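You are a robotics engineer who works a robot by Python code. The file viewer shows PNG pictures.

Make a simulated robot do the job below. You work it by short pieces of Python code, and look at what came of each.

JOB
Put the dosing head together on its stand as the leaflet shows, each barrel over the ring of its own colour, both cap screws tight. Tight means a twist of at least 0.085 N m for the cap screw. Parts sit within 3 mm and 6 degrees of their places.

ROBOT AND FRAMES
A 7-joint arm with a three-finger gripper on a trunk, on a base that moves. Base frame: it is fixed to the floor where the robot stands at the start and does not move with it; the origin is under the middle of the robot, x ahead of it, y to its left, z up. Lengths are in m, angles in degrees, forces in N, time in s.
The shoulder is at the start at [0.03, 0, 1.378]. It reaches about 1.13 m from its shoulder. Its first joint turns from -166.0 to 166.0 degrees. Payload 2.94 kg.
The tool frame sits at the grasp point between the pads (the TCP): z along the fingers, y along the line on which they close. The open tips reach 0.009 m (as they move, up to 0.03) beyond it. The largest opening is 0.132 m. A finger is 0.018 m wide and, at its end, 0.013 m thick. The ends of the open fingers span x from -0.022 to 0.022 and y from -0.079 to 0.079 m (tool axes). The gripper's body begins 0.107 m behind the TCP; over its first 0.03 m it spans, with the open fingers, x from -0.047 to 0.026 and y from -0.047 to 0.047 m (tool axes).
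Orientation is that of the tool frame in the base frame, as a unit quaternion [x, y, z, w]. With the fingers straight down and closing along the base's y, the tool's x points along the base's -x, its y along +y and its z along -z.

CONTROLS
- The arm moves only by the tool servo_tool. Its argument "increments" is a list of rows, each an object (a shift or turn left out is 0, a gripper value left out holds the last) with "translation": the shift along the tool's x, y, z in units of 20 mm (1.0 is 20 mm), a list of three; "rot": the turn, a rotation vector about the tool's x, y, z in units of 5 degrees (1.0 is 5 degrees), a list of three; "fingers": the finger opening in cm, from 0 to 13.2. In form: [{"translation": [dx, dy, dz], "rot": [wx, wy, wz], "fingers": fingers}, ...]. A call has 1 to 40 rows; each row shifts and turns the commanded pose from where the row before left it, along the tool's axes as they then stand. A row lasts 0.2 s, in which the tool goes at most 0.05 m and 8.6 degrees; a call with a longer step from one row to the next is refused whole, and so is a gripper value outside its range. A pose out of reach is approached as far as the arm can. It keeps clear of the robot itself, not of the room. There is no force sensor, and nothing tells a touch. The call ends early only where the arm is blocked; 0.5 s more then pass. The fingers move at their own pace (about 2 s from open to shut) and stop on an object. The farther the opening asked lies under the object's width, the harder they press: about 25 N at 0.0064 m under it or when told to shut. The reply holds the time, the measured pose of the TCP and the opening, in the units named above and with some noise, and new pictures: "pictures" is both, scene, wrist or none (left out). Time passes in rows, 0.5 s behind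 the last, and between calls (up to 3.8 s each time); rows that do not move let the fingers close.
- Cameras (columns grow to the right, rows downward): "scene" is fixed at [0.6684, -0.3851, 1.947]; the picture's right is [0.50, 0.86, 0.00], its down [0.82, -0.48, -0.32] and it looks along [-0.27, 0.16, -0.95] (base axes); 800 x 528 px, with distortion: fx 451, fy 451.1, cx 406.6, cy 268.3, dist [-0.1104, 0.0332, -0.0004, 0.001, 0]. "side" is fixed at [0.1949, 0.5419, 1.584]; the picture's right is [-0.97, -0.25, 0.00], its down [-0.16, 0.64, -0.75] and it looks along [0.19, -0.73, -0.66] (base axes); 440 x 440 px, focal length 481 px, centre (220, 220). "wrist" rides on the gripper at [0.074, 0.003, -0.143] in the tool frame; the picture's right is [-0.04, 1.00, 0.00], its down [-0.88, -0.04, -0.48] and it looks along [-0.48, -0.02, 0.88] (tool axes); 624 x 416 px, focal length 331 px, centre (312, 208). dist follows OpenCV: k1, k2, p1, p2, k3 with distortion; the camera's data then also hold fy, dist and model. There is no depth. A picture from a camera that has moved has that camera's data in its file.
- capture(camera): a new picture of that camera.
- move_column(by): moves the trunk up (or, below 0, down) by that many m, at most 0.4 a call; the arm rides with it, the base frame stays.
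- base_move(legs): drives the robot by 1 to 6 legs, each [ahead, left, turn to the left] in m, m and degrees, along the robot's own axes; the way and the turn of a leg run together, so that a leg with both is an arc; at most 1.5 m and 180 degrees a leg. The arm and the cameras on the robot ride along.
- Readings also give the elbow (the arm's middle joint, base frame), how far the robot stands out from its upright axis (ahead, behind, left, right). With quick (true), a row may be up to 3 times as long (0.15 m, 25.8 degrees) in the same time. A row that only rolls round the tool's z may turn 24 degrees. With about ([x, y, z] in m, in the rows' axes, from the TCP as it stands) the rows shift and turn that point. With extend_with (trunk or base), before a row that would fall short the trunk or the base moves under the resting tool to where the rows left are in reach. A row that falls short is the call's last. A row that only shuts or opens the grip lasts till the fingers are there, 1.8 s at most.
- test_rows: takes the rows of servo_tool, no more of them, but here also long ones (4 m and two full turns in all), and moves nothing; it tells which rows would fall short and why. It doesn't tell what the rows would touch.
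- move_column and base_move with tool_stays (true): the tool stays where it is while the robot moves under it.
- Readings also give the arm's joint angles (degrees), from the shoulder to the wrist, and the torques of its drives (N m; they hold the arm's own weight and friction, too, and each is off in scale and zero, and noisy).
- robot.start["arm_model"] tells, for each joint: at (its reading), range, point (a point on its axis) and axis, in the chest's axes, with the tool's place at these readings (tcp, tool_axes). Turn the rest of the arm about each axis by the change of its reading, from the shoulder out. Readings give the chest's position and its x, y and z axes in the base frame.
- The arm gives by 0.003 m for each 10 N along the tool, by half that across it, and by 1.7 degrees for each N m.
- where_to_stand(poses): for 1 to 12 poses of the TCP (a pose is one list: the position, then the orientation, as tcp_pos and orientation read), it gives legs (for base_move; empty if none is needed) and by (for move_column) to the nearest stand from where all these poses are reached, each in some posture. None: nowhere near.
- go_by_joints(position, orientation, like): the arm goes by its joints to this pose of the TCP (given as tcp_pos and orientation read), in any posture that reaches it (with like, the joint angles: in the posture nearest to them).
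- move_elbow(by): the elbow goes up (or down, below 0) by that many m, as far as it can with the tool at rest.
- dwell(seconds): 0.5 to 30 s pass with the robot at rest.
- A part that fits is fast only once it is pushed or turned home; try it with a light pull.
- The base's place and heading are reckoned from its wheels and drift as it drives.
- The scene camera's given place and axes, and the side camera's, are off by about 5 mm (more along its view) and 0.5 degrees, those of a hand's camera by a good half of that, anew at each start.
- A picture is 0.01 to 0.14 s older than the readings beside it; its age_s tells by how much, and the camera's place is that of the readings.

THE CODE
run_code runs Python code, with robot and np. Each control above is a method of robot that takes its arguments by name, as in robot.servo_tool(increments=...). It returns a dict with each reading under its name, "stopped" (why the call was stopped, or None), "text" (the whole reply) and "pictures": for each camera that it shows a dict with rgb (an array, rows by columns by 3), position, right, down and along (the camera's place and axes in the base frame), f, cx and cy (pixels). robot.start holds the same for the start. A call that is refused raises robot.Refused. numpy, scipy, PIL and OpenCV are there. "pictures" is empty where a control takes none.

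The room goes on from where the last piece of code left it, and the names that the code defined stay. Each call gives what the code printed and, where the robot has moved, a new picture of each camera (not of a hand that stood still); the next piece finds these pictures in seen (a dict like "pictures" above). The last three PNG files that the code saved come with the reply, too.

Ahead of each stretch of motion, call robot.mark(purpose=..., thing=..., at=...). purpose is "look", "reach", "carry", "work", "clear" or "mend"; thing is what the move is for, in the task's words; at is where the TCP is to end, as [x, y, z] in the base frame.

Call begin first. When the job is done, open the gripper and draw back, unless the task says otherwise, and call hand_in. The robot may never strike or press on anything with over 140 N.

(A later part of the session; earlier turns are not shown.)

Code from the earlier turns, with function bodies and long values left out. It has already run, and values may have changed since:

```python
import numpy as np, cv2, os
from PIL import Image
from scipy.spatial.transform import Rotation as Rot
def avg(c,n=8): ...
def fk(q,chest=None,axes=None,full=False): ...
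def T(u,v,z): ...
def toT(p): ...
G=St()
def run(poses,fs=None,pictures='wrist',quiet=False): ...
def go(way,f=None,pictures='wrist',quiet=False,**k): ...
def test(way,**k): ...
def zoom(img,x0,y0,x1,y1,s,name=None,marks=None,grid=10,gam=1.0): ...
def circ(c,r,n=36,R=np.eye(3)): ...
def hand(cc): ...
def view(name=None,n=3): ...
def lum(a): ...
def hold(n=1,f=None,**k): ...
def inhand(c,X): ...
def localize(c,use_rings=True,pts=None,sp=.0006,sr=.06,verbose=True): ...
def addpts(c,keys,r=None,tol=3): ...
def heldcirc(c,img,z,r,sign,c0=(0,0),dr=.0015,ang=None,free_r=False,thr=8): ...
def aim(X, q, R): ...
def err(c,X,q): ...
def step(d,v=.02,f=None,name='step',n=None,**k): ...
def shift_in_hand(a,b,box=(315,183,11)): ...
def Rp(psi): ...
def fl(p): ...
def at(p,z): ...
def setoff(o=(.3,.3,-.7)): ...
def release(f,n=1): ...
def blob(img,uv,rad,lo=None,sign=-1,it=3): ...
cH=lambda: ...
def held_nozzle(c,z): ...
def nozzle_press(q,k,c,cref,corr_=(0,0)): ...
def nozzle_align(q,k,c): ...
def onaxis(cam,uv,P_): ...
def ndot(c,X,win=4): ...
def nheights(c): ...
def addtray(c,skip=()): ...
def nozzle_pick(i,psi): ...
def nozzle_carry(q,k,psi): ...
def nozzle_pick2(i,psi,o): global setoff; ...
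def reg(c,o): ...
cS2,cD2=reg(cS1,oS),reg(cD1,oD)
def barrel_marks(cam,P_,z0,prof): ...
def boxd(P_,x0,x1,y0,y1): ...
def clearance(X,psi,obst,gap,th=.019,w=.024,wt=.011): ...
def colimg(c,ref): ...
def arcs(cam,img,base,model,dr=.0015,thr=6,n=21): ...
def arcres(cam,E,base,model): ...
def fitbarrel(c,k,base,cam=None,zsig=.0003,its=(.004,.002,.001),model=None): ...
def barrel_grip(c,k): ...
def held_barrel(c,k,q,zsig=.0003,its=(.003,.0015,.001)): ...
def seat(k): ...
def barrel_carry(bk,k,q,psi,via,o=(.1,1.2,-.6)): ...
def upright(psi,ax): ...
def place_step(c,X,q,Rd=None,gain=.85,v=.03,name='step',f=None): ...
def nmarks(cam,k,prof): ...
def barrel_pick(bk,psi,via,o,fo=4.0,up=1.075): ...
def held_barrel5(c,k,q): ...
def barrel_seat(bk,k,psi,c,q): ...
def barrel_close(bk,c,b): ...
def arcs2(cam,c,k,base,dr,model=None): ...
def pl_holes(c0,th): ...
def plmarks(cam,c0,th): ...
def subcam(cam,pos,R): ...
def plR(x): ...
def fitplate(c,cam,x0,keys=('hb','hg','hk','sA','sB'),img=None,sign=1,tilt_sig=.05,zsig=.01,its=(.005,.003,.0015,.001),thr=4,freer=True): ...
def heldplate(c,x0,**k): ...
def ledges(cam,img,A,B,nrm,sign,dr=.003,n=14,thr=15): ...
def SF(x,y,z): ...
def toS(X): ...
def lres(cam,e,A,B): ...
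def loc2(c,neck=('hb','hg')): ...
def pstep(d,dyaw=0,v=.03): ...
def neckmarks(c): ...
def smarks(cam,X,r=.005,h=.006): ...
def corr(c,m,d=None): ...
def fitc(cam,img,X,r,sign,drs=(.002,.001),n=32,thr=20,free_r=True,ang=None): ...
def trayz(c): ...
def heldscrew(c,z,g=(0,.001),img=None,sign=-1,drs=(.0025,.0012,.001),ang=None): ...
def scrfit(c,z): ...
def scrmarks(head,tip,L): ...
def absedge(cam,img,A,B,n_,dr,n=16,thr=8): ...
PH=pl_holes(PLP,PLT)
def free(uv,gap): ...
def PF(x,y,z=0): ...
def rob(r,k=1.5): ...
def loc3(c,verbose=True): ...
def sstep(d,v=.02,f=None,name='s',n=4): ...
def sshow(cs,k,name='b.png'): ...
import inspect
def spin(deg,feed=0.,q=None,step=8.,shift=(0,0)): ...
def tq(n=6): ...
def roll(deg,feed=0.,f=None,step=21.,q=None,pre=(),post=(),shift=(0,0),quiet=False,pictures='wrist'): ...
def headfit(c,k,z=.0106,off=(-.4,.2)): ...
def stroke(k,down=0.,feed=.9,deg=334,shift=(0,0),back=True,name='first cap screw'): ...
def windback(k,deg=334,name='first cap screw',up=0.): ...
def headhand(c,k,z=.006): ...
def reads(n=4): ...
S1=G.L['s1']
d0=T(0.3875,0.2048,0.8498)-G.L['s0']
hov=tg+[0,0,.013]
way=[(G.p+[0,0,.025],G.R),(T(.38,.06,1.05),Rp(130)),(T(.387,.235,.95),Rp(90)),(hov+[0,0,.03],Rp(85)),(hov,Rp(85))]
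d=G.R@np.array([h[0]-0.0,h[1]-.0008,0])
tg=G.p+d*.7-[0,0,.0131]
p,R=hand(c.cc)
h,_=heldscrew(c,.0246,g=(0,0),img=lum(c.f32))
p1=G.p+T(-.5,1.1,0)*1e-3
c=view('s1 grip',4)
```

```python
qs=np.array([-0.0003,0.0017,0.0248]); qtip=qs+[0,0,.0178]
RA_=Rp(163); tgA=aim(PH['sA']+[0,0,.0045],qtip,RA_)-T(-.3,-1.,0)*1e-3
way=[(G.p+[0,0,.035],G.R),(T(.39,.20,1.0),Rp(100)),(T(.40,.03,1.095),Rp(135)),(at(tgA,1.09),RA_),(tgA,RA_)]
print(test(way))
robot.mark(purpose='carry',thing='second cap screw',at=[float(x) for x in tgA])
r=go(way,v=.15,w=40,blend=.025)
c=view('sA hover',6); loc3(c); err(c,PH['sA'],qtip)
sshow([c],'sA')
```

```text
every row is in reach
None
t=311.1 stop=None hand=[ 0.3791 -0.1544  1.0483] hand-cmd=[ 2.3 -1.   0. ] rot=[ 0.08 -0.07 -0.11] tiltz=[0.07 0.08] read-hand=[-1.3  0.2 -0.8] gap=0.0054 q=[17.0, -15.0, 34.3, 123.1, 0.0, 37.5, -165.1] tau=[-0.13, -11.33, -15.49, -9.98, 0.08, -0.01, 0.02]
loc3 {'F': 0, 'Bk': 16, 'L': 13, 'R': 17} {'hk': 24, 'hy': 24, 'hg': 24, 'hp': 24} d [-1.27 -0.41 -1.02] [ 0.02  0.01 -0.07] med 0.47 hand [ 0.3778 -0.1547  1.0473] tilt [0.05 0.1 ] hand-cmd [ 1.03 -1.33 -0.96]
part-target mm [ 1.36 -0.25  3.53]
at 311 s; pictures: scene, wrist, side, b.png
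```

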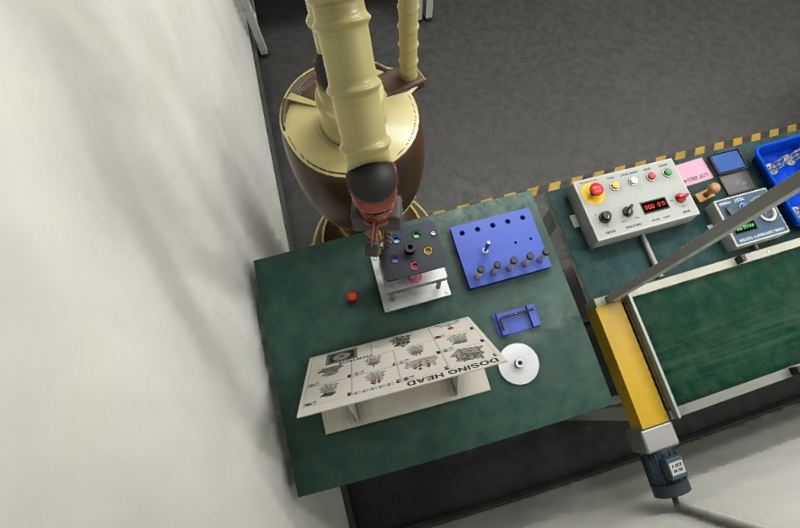

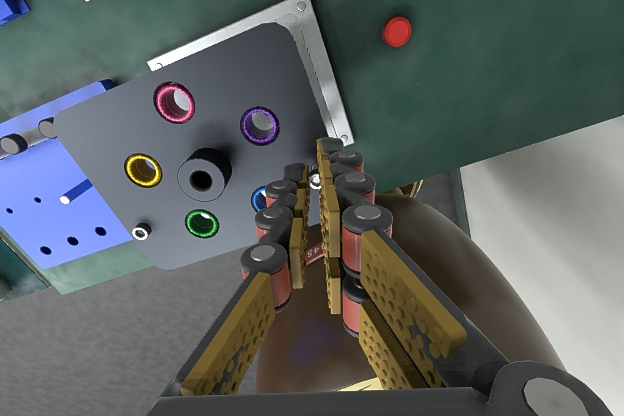

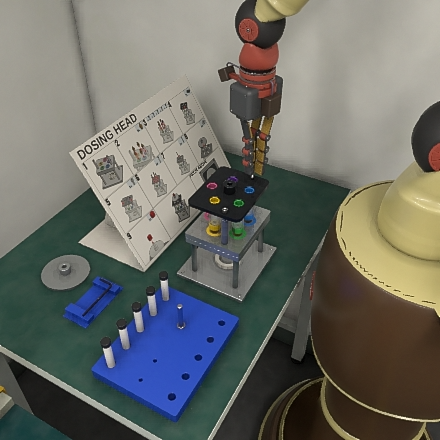

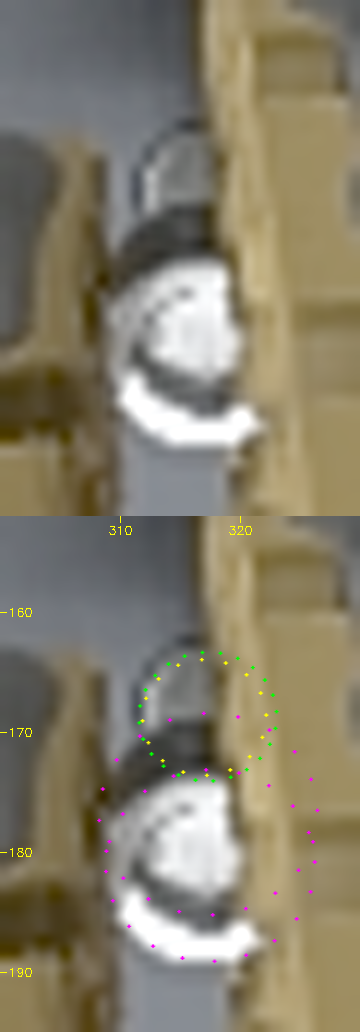

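```python
def col(c,k):
    return np.vstack([zoom(c.rgb,303,155,327,193,13,gam=.55,grid=0),zoom(c.rgb,303,155,327,193,13,gam=.55,marks=scrmarks(qs,qtip,0)+[(c.cc.proj(circ(PH[k],.0034,24)),(0,255,0))])])
Image.fromarray(np.hstack([col(G.views[101],'sB'),col(G.views[102],'sB'),col(G.views[105],'sB'),col(c,'sA')])).save('b.png')
for i in (101,102,103,104,105): err(G.views[i],PH['sB'],qtip)
s=avg('side',10); zoom(s['rgb'],235,150,280,195,18,name='a.png',gam=.7,marks=[cD2.proj(circ(PH['sA'],.0034,12))])
```

```text
part-target mm [ 0.37 -0.13  9.41]
part-target mm [0.66 1.44 2.96]
part-target mm [0.8  1.   0.96]
part-target mm [ 0.03 -0.58 -2.72]
part-target mm [-0.37 -0.25 -7.44]
at 311 s; pictures: b.png, a.png
```

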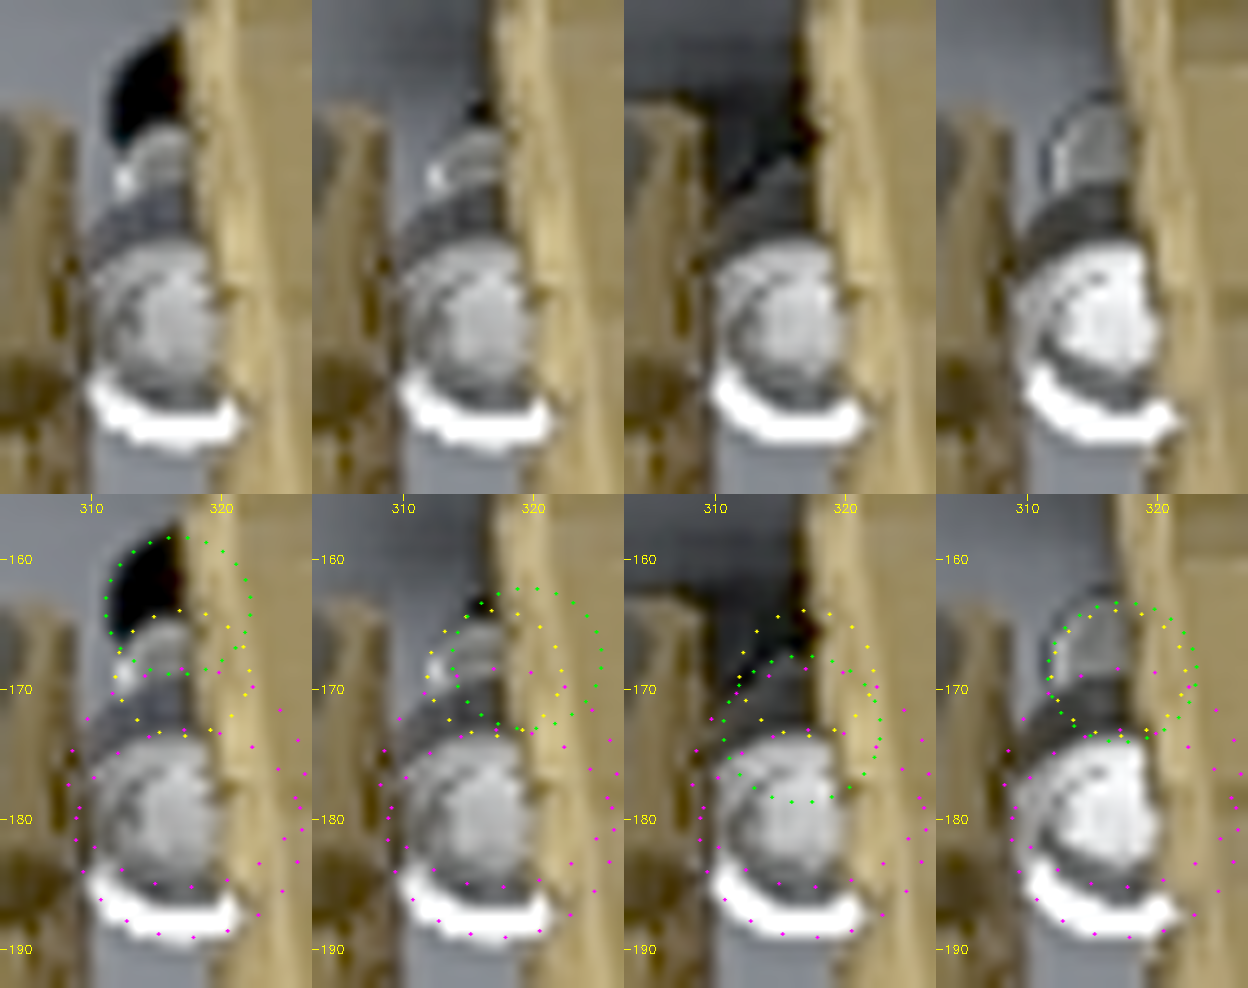

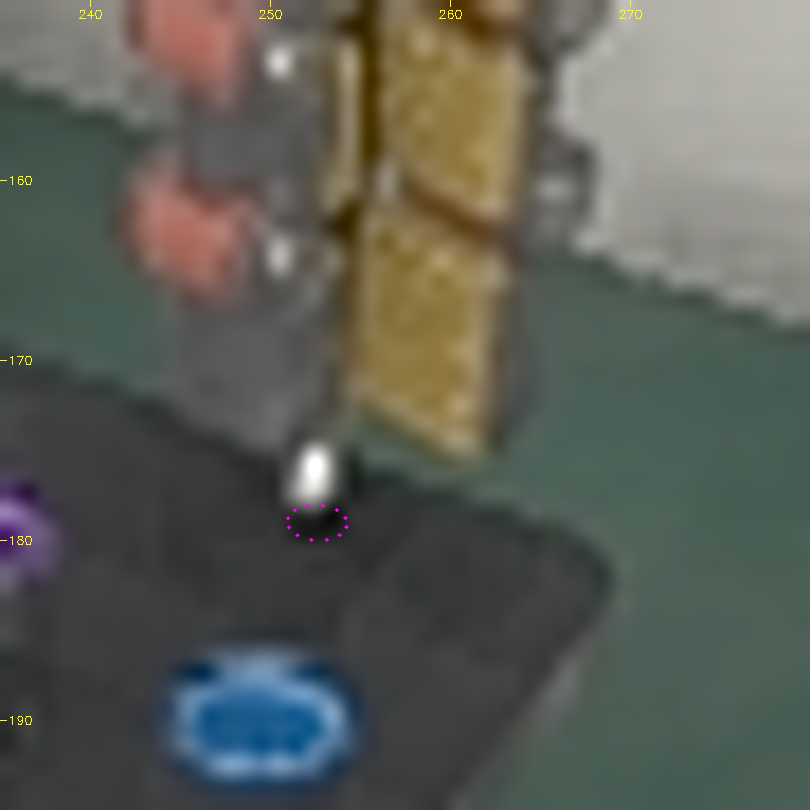

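```python
qtip=np.array([.0003,.0016,.0426])
c=sstep([-.7,.3,-2.3]); err(c,PH['sA'],qtip); sshow([c],'sA')
```

```text
loc3 {'F': 0, 'Bk': 17, 'L': 13, 'R': 16} {'hk': 24, 'hy': 24, 'hg': 24, 'hp': 24} d [-0.27  0.    0.37] [ 0.07 -0.02 -0.18] med 0.57 hand [ 0.3764 -0.1537  1.0453] tilt [ 0.06 -0.05] hand-cmd [ 0.24 -0.57 -0.74]
   312.1 None gap 0.0054 [16.8, -15.0, 34.5, 123.3, 0.0, 37.1, -164.8] [0.08, -10.96, -15.0, -9.7, 0.09, -0.07, -0.08]
part-target mm [0.48 0.62 1.46]
at 312 s; pictures: scene, wrist, side, b.png
```

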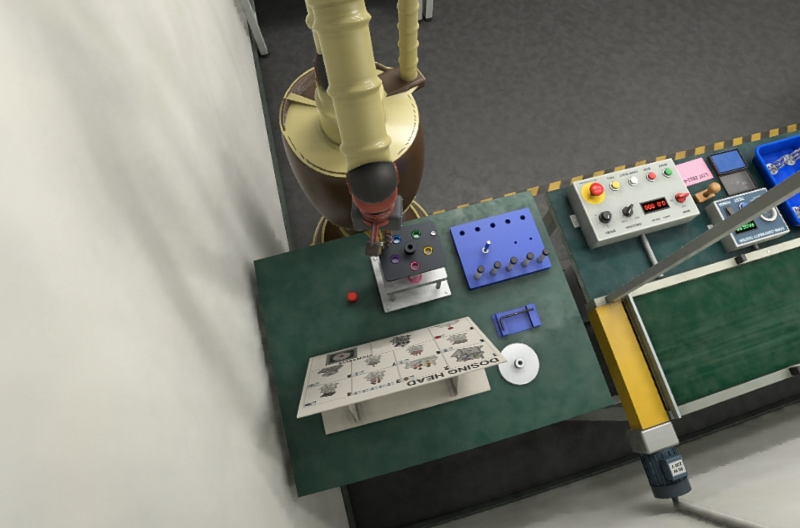

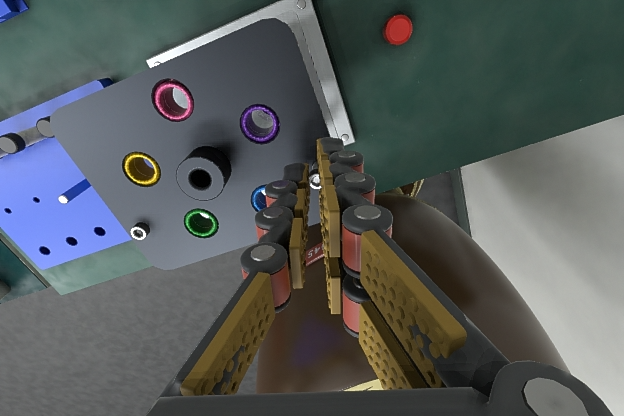

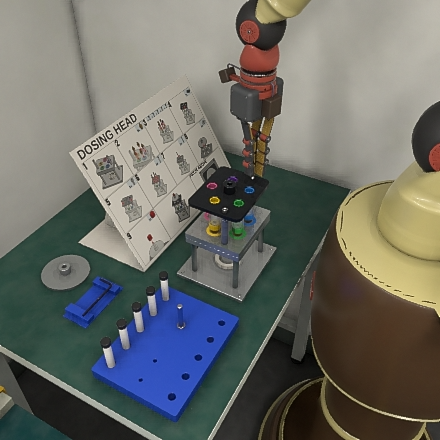

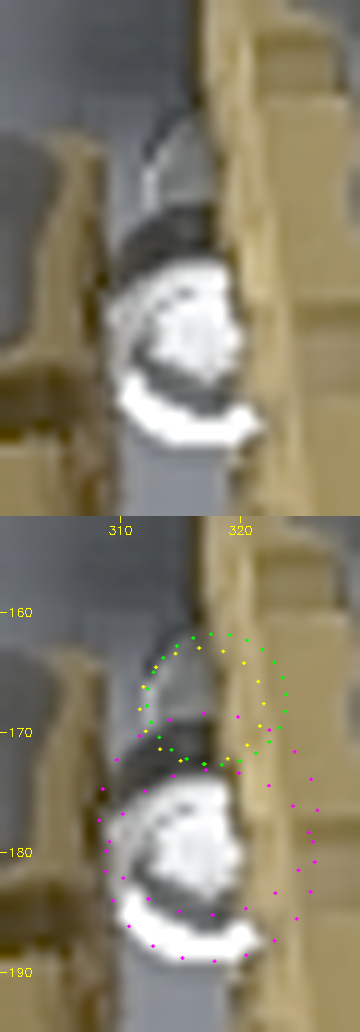

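```python
c=sstep([-.05,-.15,-4.6]); e=err(c,PH['sA'],qtip); cs=[c]
p,R=hand(c.cc)
if (p-G.p)[2]<.0006:
    c=sstep([.2,0,-6.3]); e=err(c,PH['sA'],qtip); cs.append(c)
sshow(cs,'sA')
```

```text
loc3 {'F': 0, 'Bk': 18, 'L': 13, 'R': 17} {'hk': 24, 'hy': 24, 'hg': 24, 'hp': 24} d [-0.39 -0.35 -0.69] [ 0.04 -0.02 -0.11] med 0.52 hand [ 0.3753 -0.1543  1.0414] tilt [ 0.04 -0.  ] hand-cmd [-0.72 -1.08  0.04]
   313.0 None gap 0.0054 [17.0, -14.8, 34.8, 123.4, 0.0, 36.5, -165.0] [-0.06, -10.88, -15.22, -9.57, 0.02, -0.05, -0.01]
part-target mm [-0.55 -0.01 -2.36]
loc3 {'F': 0, 'Bk': 16, 'L': 13, 'R': 14} {'hk': 24, 'hy': 24, 'hg': 24, 'hp': 24} d [-0.11  0.04 -0.19] [ 0.05 -0.04 -0.12] med 0.49 hand [ 0.3758 -0.1543  1.0366] tilt [0.11 0.2 ] hand-cmd [-0.51 -1.08  1.53]
   314.0 None gap 0.0054 [17.2, -14.4, 35.3, 123.3, 0.3, 35.7, -165.4] [0.8, -8.43, -13.13, -8.2, -0.49, -0.19, -0.01]
part-target mm [-0.08  0.13 -7.17]
at 314 s; pictures: scene, wrist, side, b.png
```

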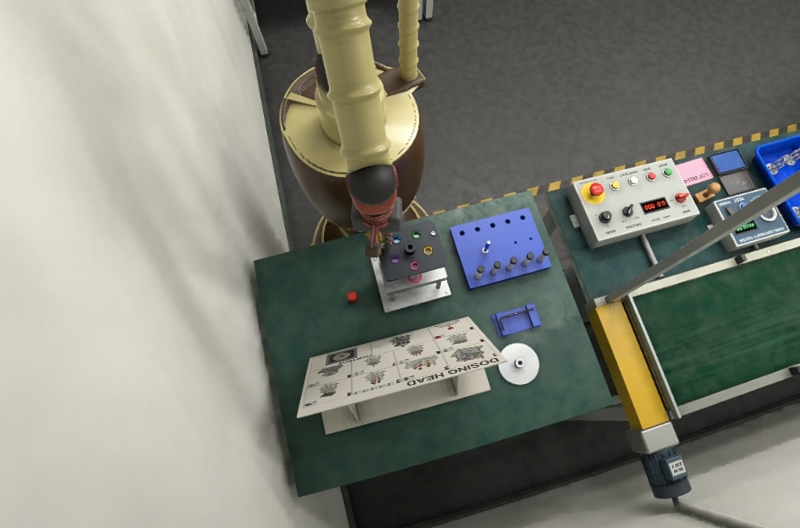

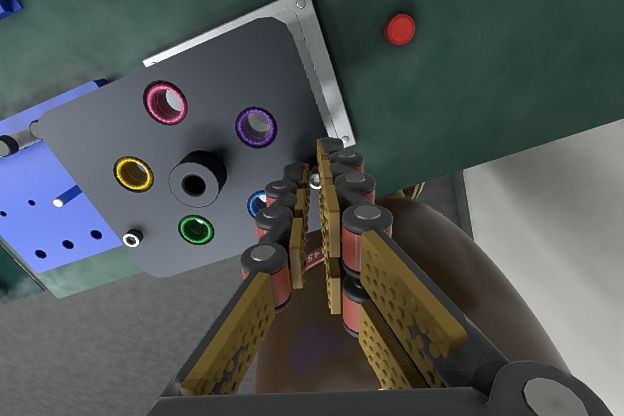

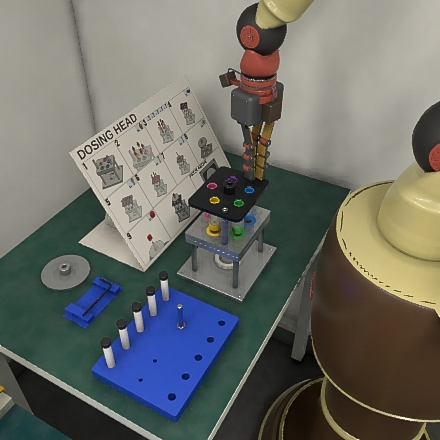

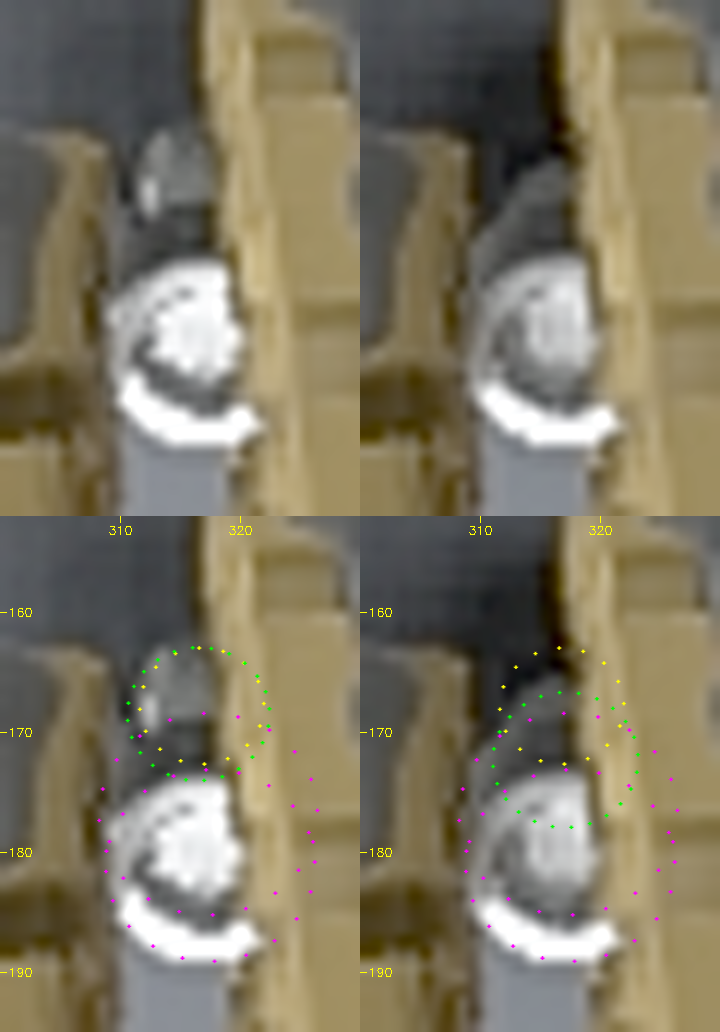

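```python
G.screwed=list(G.screwed)+['sA'] if not isinstance(G.screwed,set) else G.screwed|{'sA'}
qs=np.array([-0.0003,0.0016,0.0248])
robot.mark(purpose='work',thing='second cap screw',at=[float(x) for x in G.p])
r=roll(333,feed=0.,step=14,shift=(.3,-.1)); c1=view('end of stroke',4); loc3(c1); err(c1,PH['sA'],qs)
robot.mark(purpose='work',thing='second cap screw (wind back for the next turn)',at=[float(x) for x in G.p+[0,0,.0015]])
t=G.R.T@T(0,0,1.5)*1e-3/.02
r=roll(-334,pre=[{'translation':[float(x) for x in t]},{'fingers':2.0}]); cA1=c=view('wound back',8); loc3(c); err(c,PH['sA'],qs); headfit(c,'sA',off=(0,0))
Image.fromarray(np.hstack([zoom(k.rgb,302,160,334,196,16,gam=.7) for k in (c1,c)])).save('b.png')
```

```text
t=319.6 stop=None hand=[ 0.3755 -0.1546  1.0377] hand-cmd=[-0.4 -1.4  2.6] rot=[0.04 0.11 0.04] tiltz=[-0.11  0.04] read-hand=[-0.4  0.7 -0.7] gap=0.0054 q=[17.0, -14.1, 35.1, 123.3, 0.1, 35.7, 167.7] tau=[0.27, -9.8, -15.1, -10.64, -0.17, -0.84, -0.01]
loc3 {'F': 1, 'Bk': 3, 'L': 4, 'R': 14} {'hk': 24, 'hy': 24, 'hg': 24, 'hb': 15, 'hp': 24} d [-0.27  0.12 -1.25] [ 0.05 -0.05 -0.05] med 0.54 hand [ 0.3753 -0.1542  1.0364] tilt [-0.08  0.1 ] hand-cmd [-0.58 -1.07  1.31]
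part-target mm [-0.54  0.12 10.41]
t=324.7 stop=None hand=[ 0.3754 -0.1547  1.0359] hand-cmd=[-1.2 -1.3 -0.7] rot=[0.01 0.25 0.37] tiltz=[-0.25  0.01] read-hand=[0.5 0.8 2.2] gap=0.0198 q=[17.2, -13.8, 34.6, 123.4, 0.1, 36.0, -166.8] tau=[0.59, -10.99, -15.6, -9.61, 0.06, -0.06, 0.0]
loc3 {'F': 0, 'Bk': 16, 'L': 13, 'R': 16} {'hk': 24, 'hy': 24, 'hg': 24, 'hp': 24} d [ 0.34 -0.69  0.93] [ 0.08 -0.05 -0.1 ] med 0.55 hand [ 0.3758 -0.155   1.0368] tilt [-0.21  0.1 ] hand-cmd [-0.7 -1.7  0.2]
part-target mm [-0.71 -0.52 10.8 ]
head [-0.3   0.53 10.6 ] r 4.54 rms 0.1 px [315.24 181.  ] z on axis 11.6 miss px [-0.79  0.01]
at 325 s; pictures: scene, wrist, side, b.png
```

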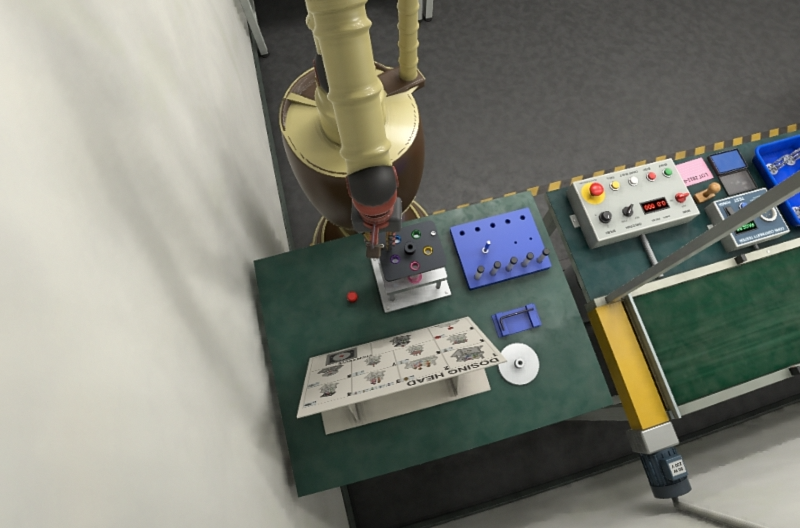

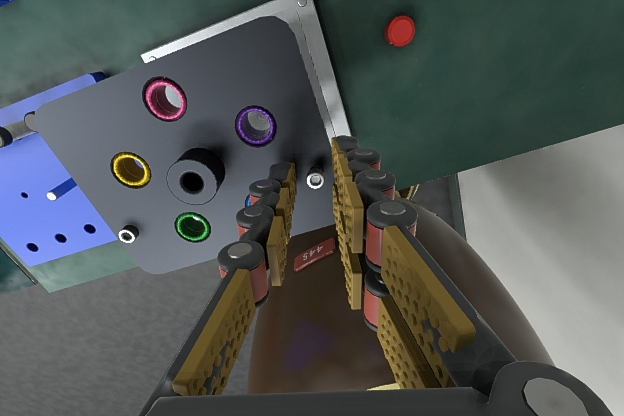

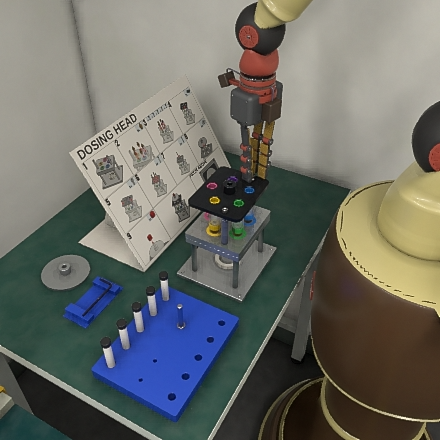

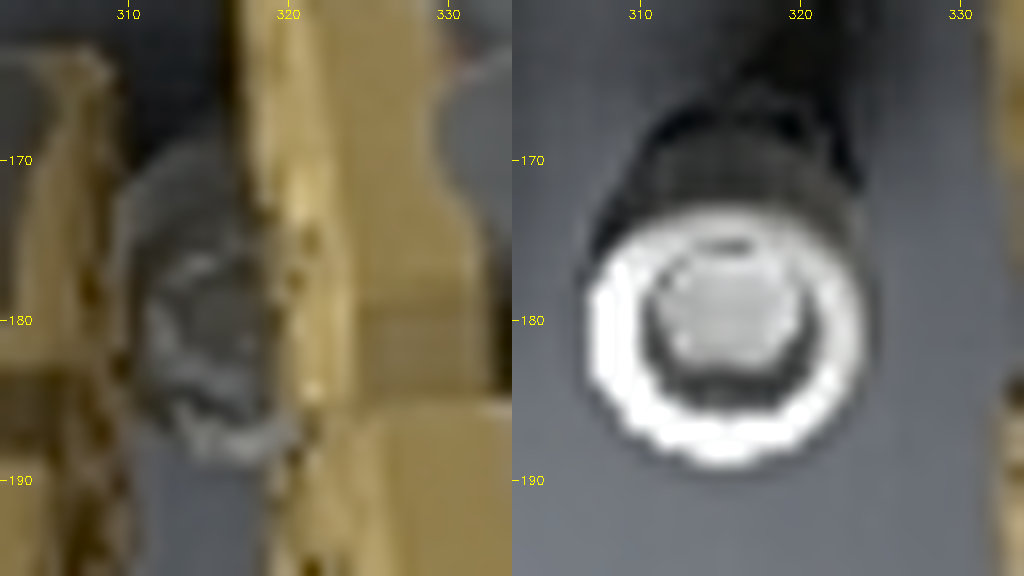

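```python
nm='second cap screw'
c1=stroke('sA',down=1.6,feed=1.1,shift=(.2,.1),name=nm)
robot.mark(purpose='work',thing=nm+' (wind back for the next turn)',at=[float(x) for x in G.p])
r=roll(-334,pre=[{'fingers':2.0}]); cA2=c=view('wound back',8); loc3(c); err(c,PH['sA'],qs); headfit(c,'sA',off=(-.3,.53))
Image.fromarray(np.hstack([zoom(k.rgb,302,160,334,196,12,gam=.7) for k in (cA1,c1,c)])).save('b.png')
```

```text
t=329.9 stop=None hand=[ 0.3762 -0.1557  1.0332] hand-cmd=[ 0.2 -2.6 -0.7] rot=[-0.24  0.08 -0.28] tiltz=[-0.08 -0.24] read-hand=[-1.4  2.1 -0.1] gap=0.0063 q=[16.8, -13.7, 35.0, 123.6, -0.4, 35.1, 168.7] tau=[-0.64, -12.22, -16.77, -11.35, 0.26, -0.76, -0.03]
loc3 {'F': 1, 'Bk': 3, 'L': 4, 'R': 14} {'hk': 24, 'hy': 24, 'hg': 24, 'hb': 15, 'hp': 24} d [-0.87  0.98  0.31] [ 0.11 -0.04 -0.06] med 0.67 hand [ 0.3754 -0.1544  1.0335] tilt [-0.08 -0.13] hand-cmd [-0.68 -1.32 -0.39]
t=334.7 stop=None hand=[ 0.3771 -0.1551  1.0348] hand-cmd=[ 0.3 -1.8  0.9] rot=[ 0.03 -0.11  0.2 ] tiltz=[0.11 0.03] read-hand=[-1.1 -0.3 -0.8] gap=0.0201 q=[17.1, -13.6, 34.7, 123.7, 0.3, 35.1, -166.6] tau=[-0.12, -11.61, -15.59, -9.39, 0.02, -0.04, -0.06]
loc3 {'F': 0, 'Bk': 17, 'L': 13, 'R': 15} {'hk': 24, 'hy': 24, 'hg': 24, 'hp': 24} d [-0.87  0.26 -1.07] [ 0.06 -0.01 -0.17] med 0.55 hand [ 0.3762 -0.1545  1.0338] tilt [0.11 0.09] hand-cmd [-0.5  -1.21 -0.09]
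part-target mm [-0.17  0.08  7.8 ]
head [ 0.04  0.38 10.6 ] r 4.47 rms 0.12 px [316.74 183.21] z on axis 9.8 miss px [ 0.08 -0.02]
at 335 s; pictures: scene, wrist, side, b.png
```

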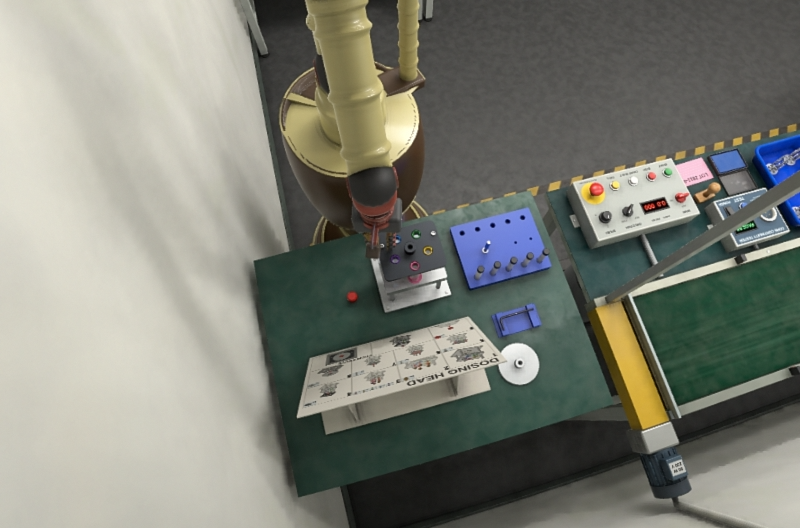

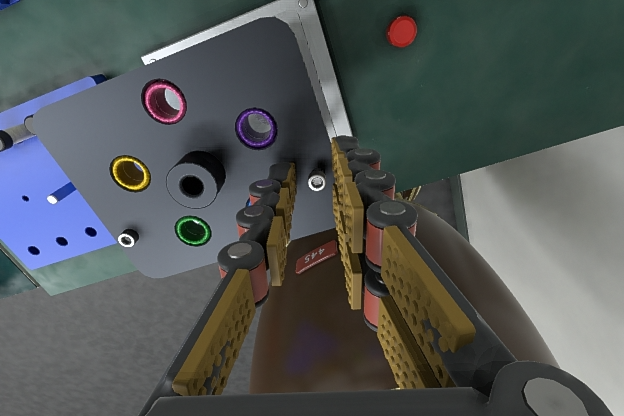

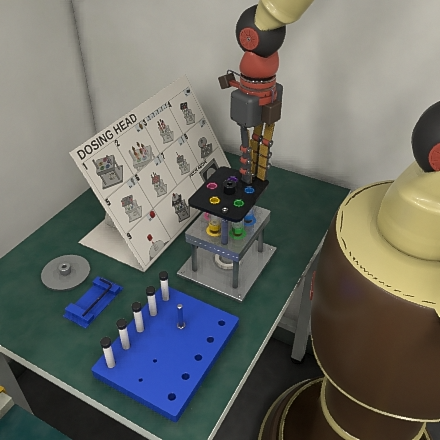

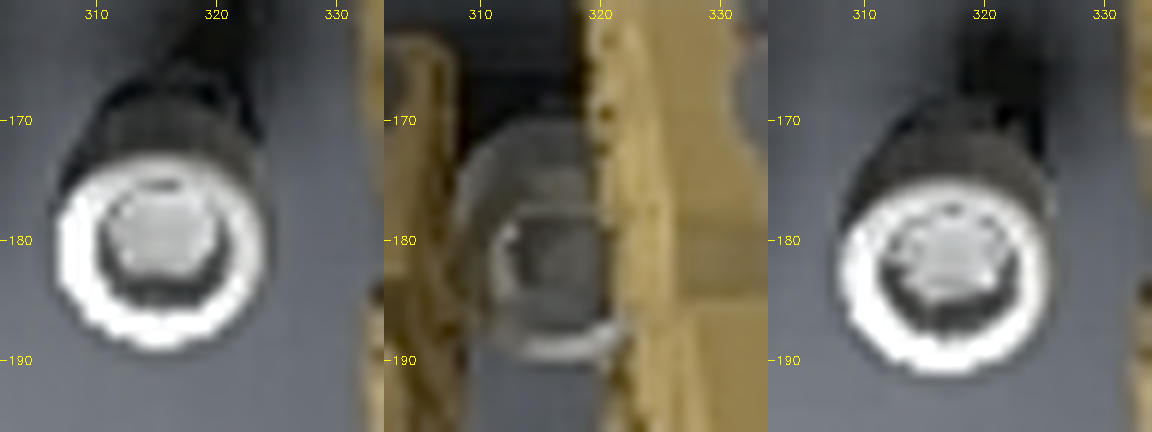

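```python
XA,q=headhand(c,'sA',.0098)
p,R=hand(c.cc)
tgt=XA-R@np.array([.0060,0,0]); tgt[2]=1.0352
cmd=G.p+(tgt-p)
robot.mark(purpose='reach',thing='second cap screw',at=[float(x) for x in cmd])
r=go([(cmd,None)],1.7,v=.02)
c=view('off-centre',6); loc3(c); X_,q=headhand(c,'sA',.0098)
if abs(q[0]-.006)<.0009 and abs(q[1])<.0015:
    r=hold(3,0.); c=view('off-centre grip',6); loc3(c)
zoom(c.rgb,280,130,350,200,11,name='b.png',gam=.55)
```

```text
head rel hole [-0.3   0.49  9.8 ] r 4.49 rms 0.12 n 32 in hand [-0.54  1.24 22.8 ]
t=335.7 stop=None hand=[ 0.3702 -0.1529  1.0353] hand-cmd=[-0.  -0.3  0.1] rot=[0.11 0.11 0.21] tiltz=[-0.11  0.11] read-hand=[-0.6 -2.1  1.2] gap=0.0166 q=[17.0, -14.3, 34.6, 124.5, 0.1, 35.3, -166.5] tau=[-0.11, -10.36, -15.58, -9.92, 0.01, 0.12, -0.01]
loc3 {'F': 0, 'Bk': 17, 'L': 14, 'R': 16} {'hk': 24, 'hy': 24, 'hg': 24, 'hp': 24} d [ 0.02 -1.4  -0.37] [ 0.01 -0.03 -0.09] med 0.49 hand [ 0.3703 -0.1541  1.0349] tilt [-0.08  0.12] hand-cmd [ 0.11 -1.51 -0.34]
head rel hole [-0.18  0.47  9.8 ] r 4.54 rms 0.13 n 32 in hand [ 5.5  -0.09 23.94]
t=337.3 stop=None hand=[ 0.3689 -0.1541  1.0347] hand-cmd=[-1.3 -1.5 -0.6] rot=[0.04 0.18 0.27] tiltz=[-0.18  0.04] read-hand=[-0.1  0.1  0.2] gap=0.0094 q=[17.0, -14.4, 34.6, 124.6, 0.0, 35.2, -166.3] tau=[-0.06, -11.24, -15.28, -9.51, -0.01, -0.23, 0.01]
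loc3 {'F': 0, 'Bk': 8, 'L': 14, 'R': 16} {'hk': 24, 'hy': 24, 'hg': 24, 'hp': 24} d [ 0.31 -0.12 -0.27] [ 0.04 -0.03 -0.07] med 0.59 hand [ 0.3693 -0.1541  1.0344] tilt [-0.16  0.09] hand-cmd [-0.91 -1.45 -0.86]
at 337 s; pictures: scene, wrist, side, b.png
```

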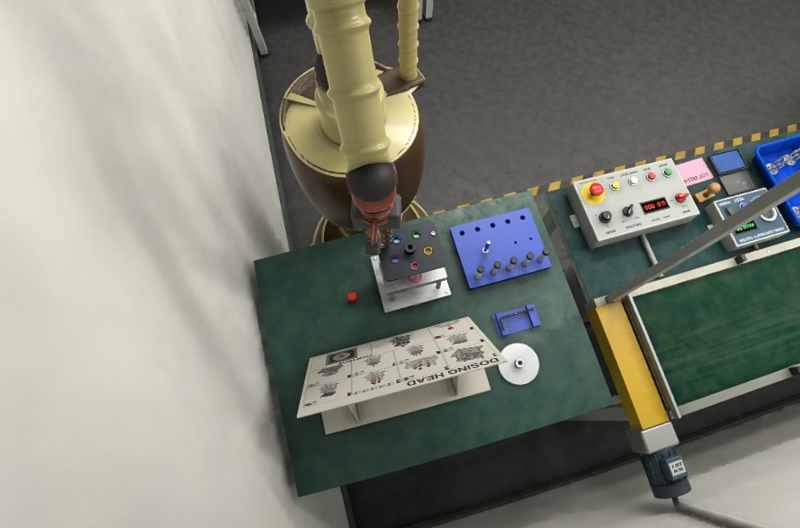

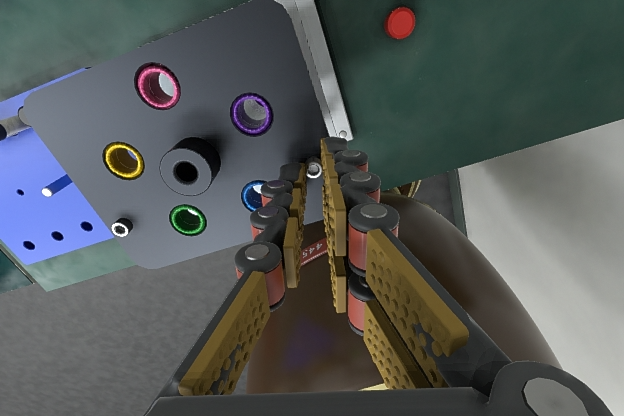

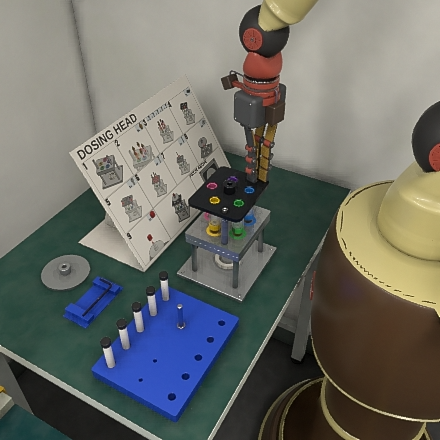

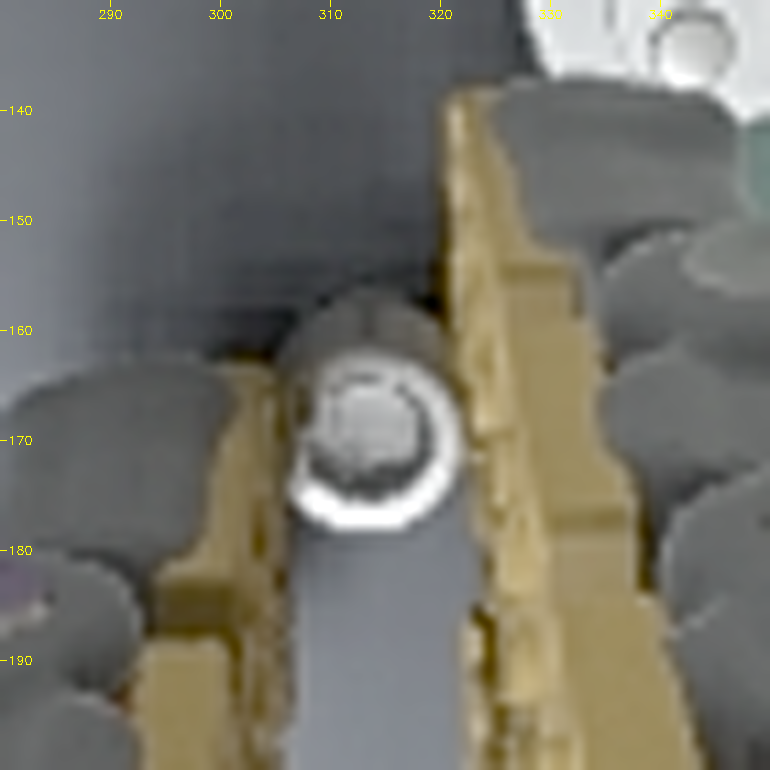

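```python
cT0=c; tau0=np.array(G.last['joint torques']); pT0=G.p.copy()
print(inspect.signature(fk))
robot.mark(purpose='look',thing='second cap screw (measure the slip force of the grip)',at=[float(x) for x in G.p-[0,0,.009]])
z0=hand(c.cc)[0][2]; cs=[c]
for d in (5.,2.5,2.5):
    c=sstep([0,0,-d],v=.015,n=6); cs.append(c); z=hand(c.cc)[0][2]; dt=np.array(G.last['joint torques'])-tau0
    print('   slip mm',round((z0-z)*1e3,2),'give mm',round((z-G.p[2]+.0005)*1e3,2),'dtau',np.round(dt,2))
    if z0-z>.001: break
Image.fromarray(np.hstack([zoom(k.rgb,300,150,328,184,10,gam=.6) for k in cs])).save('b.png')
```

```text
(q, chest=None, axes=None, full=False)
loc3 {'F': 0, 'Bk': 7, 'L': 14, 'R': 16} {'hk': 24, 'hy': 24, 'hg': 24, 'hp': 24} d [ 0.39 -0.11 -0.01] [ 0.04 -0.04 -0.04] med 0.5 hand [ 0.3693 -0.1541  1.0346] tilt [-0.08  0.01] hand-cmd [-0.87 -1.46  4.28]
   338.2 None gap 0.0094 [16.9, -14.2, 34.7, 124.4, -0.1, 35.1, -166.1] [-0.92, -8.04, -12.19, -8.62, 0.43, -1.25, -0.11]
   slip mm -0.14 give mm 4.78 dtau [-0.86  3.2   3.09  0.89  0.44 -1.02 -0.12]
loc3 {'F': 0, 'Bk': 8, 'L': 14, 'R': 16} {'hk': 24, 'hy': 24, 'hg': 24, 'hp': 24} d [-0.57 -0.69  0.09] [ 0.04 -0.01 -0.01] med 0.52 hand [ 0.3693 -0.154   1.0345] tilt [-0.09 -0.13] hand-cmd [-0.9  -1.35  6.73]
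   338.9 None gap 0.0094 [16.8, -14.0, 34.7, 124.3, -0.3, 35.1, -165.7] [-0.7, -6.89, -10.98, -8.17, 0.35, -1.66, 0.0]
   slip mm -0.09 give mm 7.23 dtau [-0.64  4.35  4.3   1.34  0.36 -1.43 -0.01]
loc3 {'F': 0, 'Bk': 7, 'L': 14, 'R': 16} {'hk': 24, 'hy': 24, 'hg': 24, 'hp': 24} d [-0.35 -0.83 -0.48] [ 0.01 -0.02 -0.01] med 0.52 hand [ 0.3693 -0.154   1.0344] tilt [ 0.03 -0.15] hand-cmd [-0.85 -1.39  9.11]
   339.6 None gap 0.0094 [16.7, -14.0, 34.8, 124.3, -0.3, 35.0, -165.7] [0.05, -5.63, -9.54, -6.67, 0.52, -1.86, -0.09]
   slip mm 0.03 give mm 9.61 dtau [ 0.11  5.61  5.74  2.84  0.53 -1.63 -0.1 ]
at 340 s; pictures: scene, wrist, side, b.png
```

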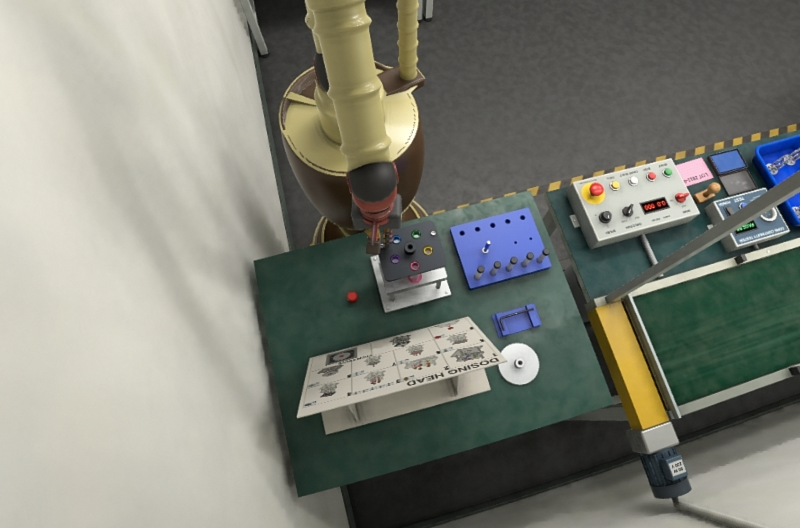

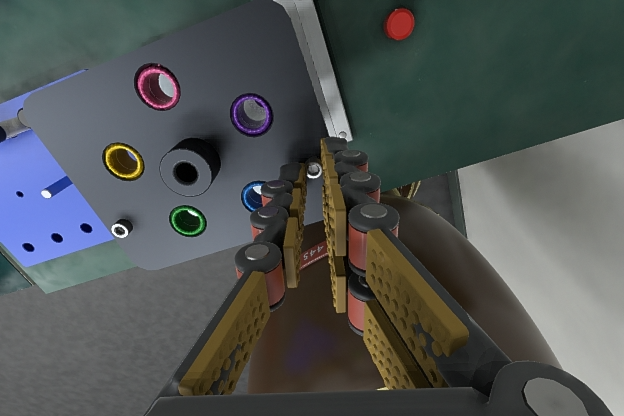

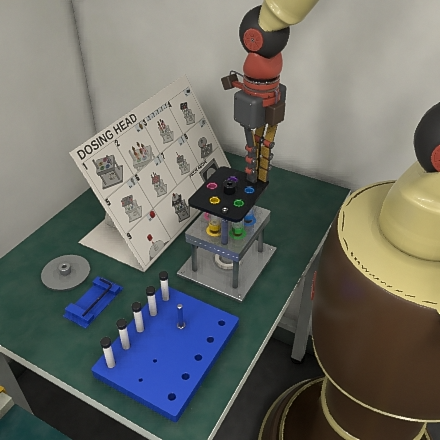

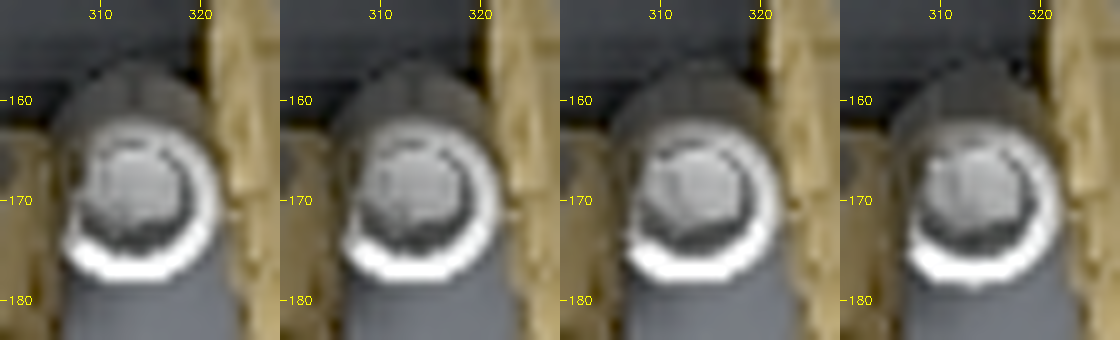

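```python
def jac(q,X=(0,0,.027)):
    q=np.array(q,float); p,R=fk(q); x=p+R@np.array(X); J=np.zeros((6,7))
    for i in range(7):
        q2=q.copy(); q2[i]+=.01; p2,R2=fk(q2); J[:3,i]=(p2+R2@np.array(X)-x)/np.radians(.01); J[3:,i]=Rot.from_matrix(R2@R.T).as_rotvec()/np.radians(.01)
    return J
SIG=np.array([.45,.45,.4,.4,.1,.12,.05])
def force(dt,q,X=(0,0,.027),mom=.1):
    J=jac(q,X); A=np.vstack([J.T/SIG[:,None],np.c_[np.zeros((3,3)),np.eye(3)/mom]]); w=np.linalg.lstsq(A,np.r_[np.array(dt)/SIG,0,0,0],rcond=None)[0]
    return np.round(np.r_[toT(w[:3]),toT(w[3:])],2)
free0=np.mean([l['r']['joint torques'] for l in G.log[-6:-3]],0); print(free0)
for l in G.log[-3:]: print(force(np.array(l['r']['joint torques'])-free0,l['r']['joint angles']))
print(np.round(jac(G.last['joint angles']),3))
```

```text
[ -0.0967 -11.07   -15.4833  -9.6067   0.0067  -0.05    -0.02  ]
[  4.06   2.56 -12.33   0.01  -0.01   0.07]
[  5.35   1.72 -16.82   0.    -0.02  -0.02]
[  5.73   2.2  -21.55   0.05  -0.05   0.03]
[[-0.097 -0.19  -0.398 -0.584  0.048 -0.283  0.   ]
 [-0.32   0.057  0.119  0.175  0.162  0.084  0.   ]
 [ 0.    -0.334 -0.389 -0.271 -0.001  0.    -0.   ]
 [ 0.001  0.287  0.287  0.287  0.549  0.283 -0.002]
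 [-0.001  0.958  0.958  0.958 -0.166  0.959 -0.004]
 [-1.    -0.001 -0.001 -0.001 -0.819 -0.004 -1.   ]]
at 340 s; pictures: none, as the robot has not moved
```

```python
robot.mark(purpose='look',thing='second cap screw (measure the slip force of the grip)',at=[float(x) for x in G.p-[0,0,.005]])
for d in (5.,):
    c=sstep([0,0,-d],v=.015,n=8); cs.append(c); z=hand(c.cc)[0][2]
    print('   slip mm',round((z0-z)*1e3,2),'give mm',round((z-G.p[2]+.0005)*1e3,2),force(np.array(G.last['joint torques'])-free0,G.last['joint angles']))
o=reads(3); print(force(o[:,:7].mean(0)-free0,G.last['joint angles']))
c=view('pressed',8); loc3(c); cs.append(c)
for k in cs:
    h=fitc(k.cc,lum(k.f32),PH['sA']+[0,0,.0098],.0045,-1,drs=(.002,.0012,.001)); print(np.round(k.cc.proj(np.array([h[0]]))[0],2),round(h[1]*1e3,2))
Image.fromarray(np.hstack([zoom(k.rgb,300,150,328,184,10,gam=.6) for k in (cs[0],cs[-3],cs[-2],cs[-1])])).save('b.png')
```

```text
loc3 {'F': 0, 'Bk': 3, 'L': 14, 'R': 15} {'hk': 24, 'hy': 24, 'hg': 24, 'hp': 24} d [ 0.36 -0.12  0.1 ] [ 0.04 -0.03 -0.08] med 0.53 hand [ 0.3693 -0.154   1.0342] tilt [ 0.46 -0.24] hand-cmd [-0.89 -1.38 13.93]
   340.5 None gap 0.0094 [16.7, -14.2, 34.9, 124.4, -0.4, 34.5, -165.6] [-0.74, -1.09, -4.57, -3.51, 0.52, -1.77, -0.13]
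   slip mm 0.21 give mm 14.43 [  5.93   2.79 -34.23   0.02  -0.03   0.08]
J7 [-0.01 -0.01 -0.08] mean [-0.797 -1.07  -5.03  -3.813  0.53  -1.533 -0.033  9.4  ]
[  5.34   2.65 -32.64   0.01  -0.     0.  ]
loc3 {'F': 0, 'Bk': 2, 'L': 14, 'R': 15} {'hk': 24, 'hy': 24, 'hg': 24, 'hp': 24} d [ 0.43 -0.1   0.17] [ 0.04 -0.03 -0.08] med 0.5 hand [ 0.3693 -0.154   1.0342] tilt [ 0.48 -0.22] hand-cmd [-0.89 -1.4  13.89]
[314.28 171.32] 3.87
[314.27 171.29] 3.89
[314.29 171.35] 3.89
[314.33 171.4 ] 3.92
[313.51 170.73] 4.4
[313.47 170.83] 4.41
at 342 s; pictures: scene, wrist, side, b.png
```

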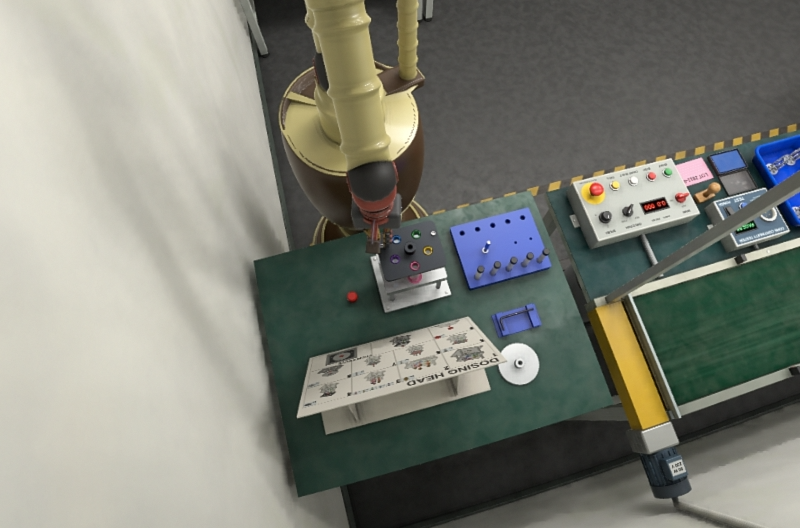

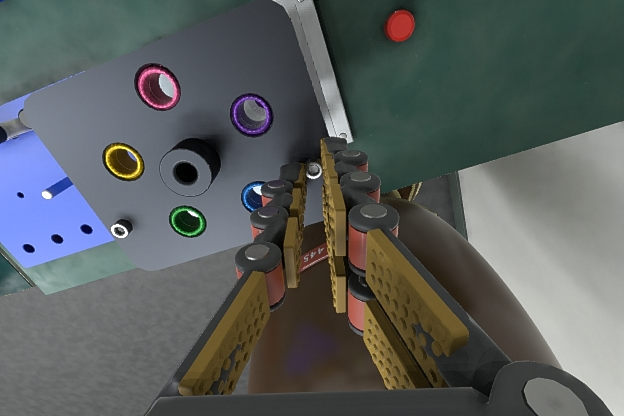

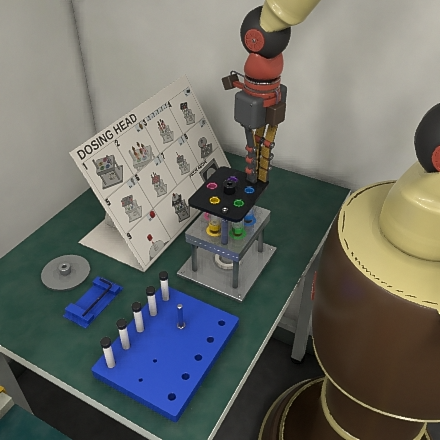

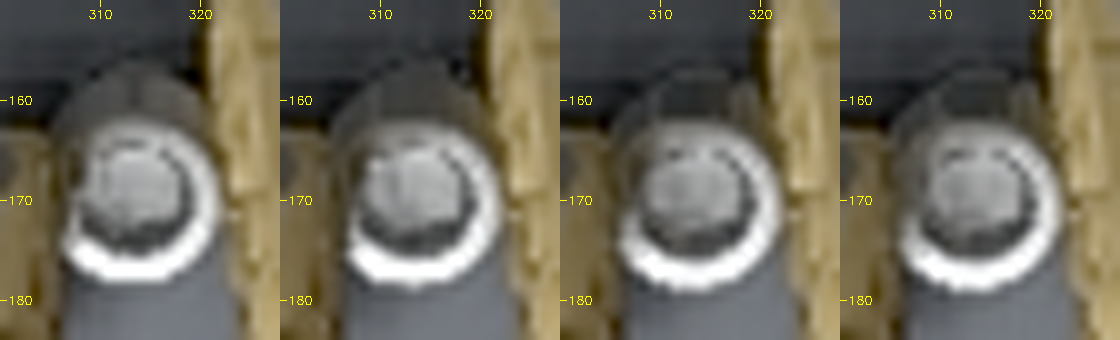

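```python
qs=np.array([.0066,-.0001,.024])
robot.mark(purpose='work',thing=nm,at=[float(x) for x in pT0-[0,0,.001]])
go([(pT0-[0,0,.0005],None)],v=.03,quiet=True,pictures='none')
try:
    r=roll(334,feed=.5,step=18)
except robot.Refused as e:
    print('refused',e); r=run(spin(334,.5))
c1=view('end of stroke',4); loc3(c1); err(c1,PH['sA'],qs)
zoom(c1.rgb,280,130,350,200,11,name='b.png',gam=.55)
```

```text
refused row 2 steps farther than a row can; nothing moved
t=352.8 stop=None hand=[ 0.3706 -0.1574  1.034 ] hand-cmd=[ 0.5 -1.8 -0.3] rot=[ 0.02  0.17 -0.16] tiltz=[-0.17  0.02] read-hand=[-1.6  0.9  0.4] gap=0.0083 q=[17.4, -14.3, 34.5, 124.6, 0.0, 35.3, 167.7] tau=[-0.58, -12.85, -17.24, -12.01, 0.38, -0.7, -0.08]
loc3 {'F': 1, 'Bk': 0, 'L': 4, 'R': 14} {'hk': 18, 'hy': 24, 'hg': 24, 'hb': 19, 'hp': 24} d [-1.18  0.22  0.7 ] [ 0.09 -0.01 -0.02] med 0.54 hand [ 0.3694 -0.1569  1.0347] tilt [-0.18  0.12] hand-cmd [-0.66 -1.34  0.39]
part-target mm [0.07 0.31 9.47]
at 353 s; pictures: scene, wrist, side, b.png
```

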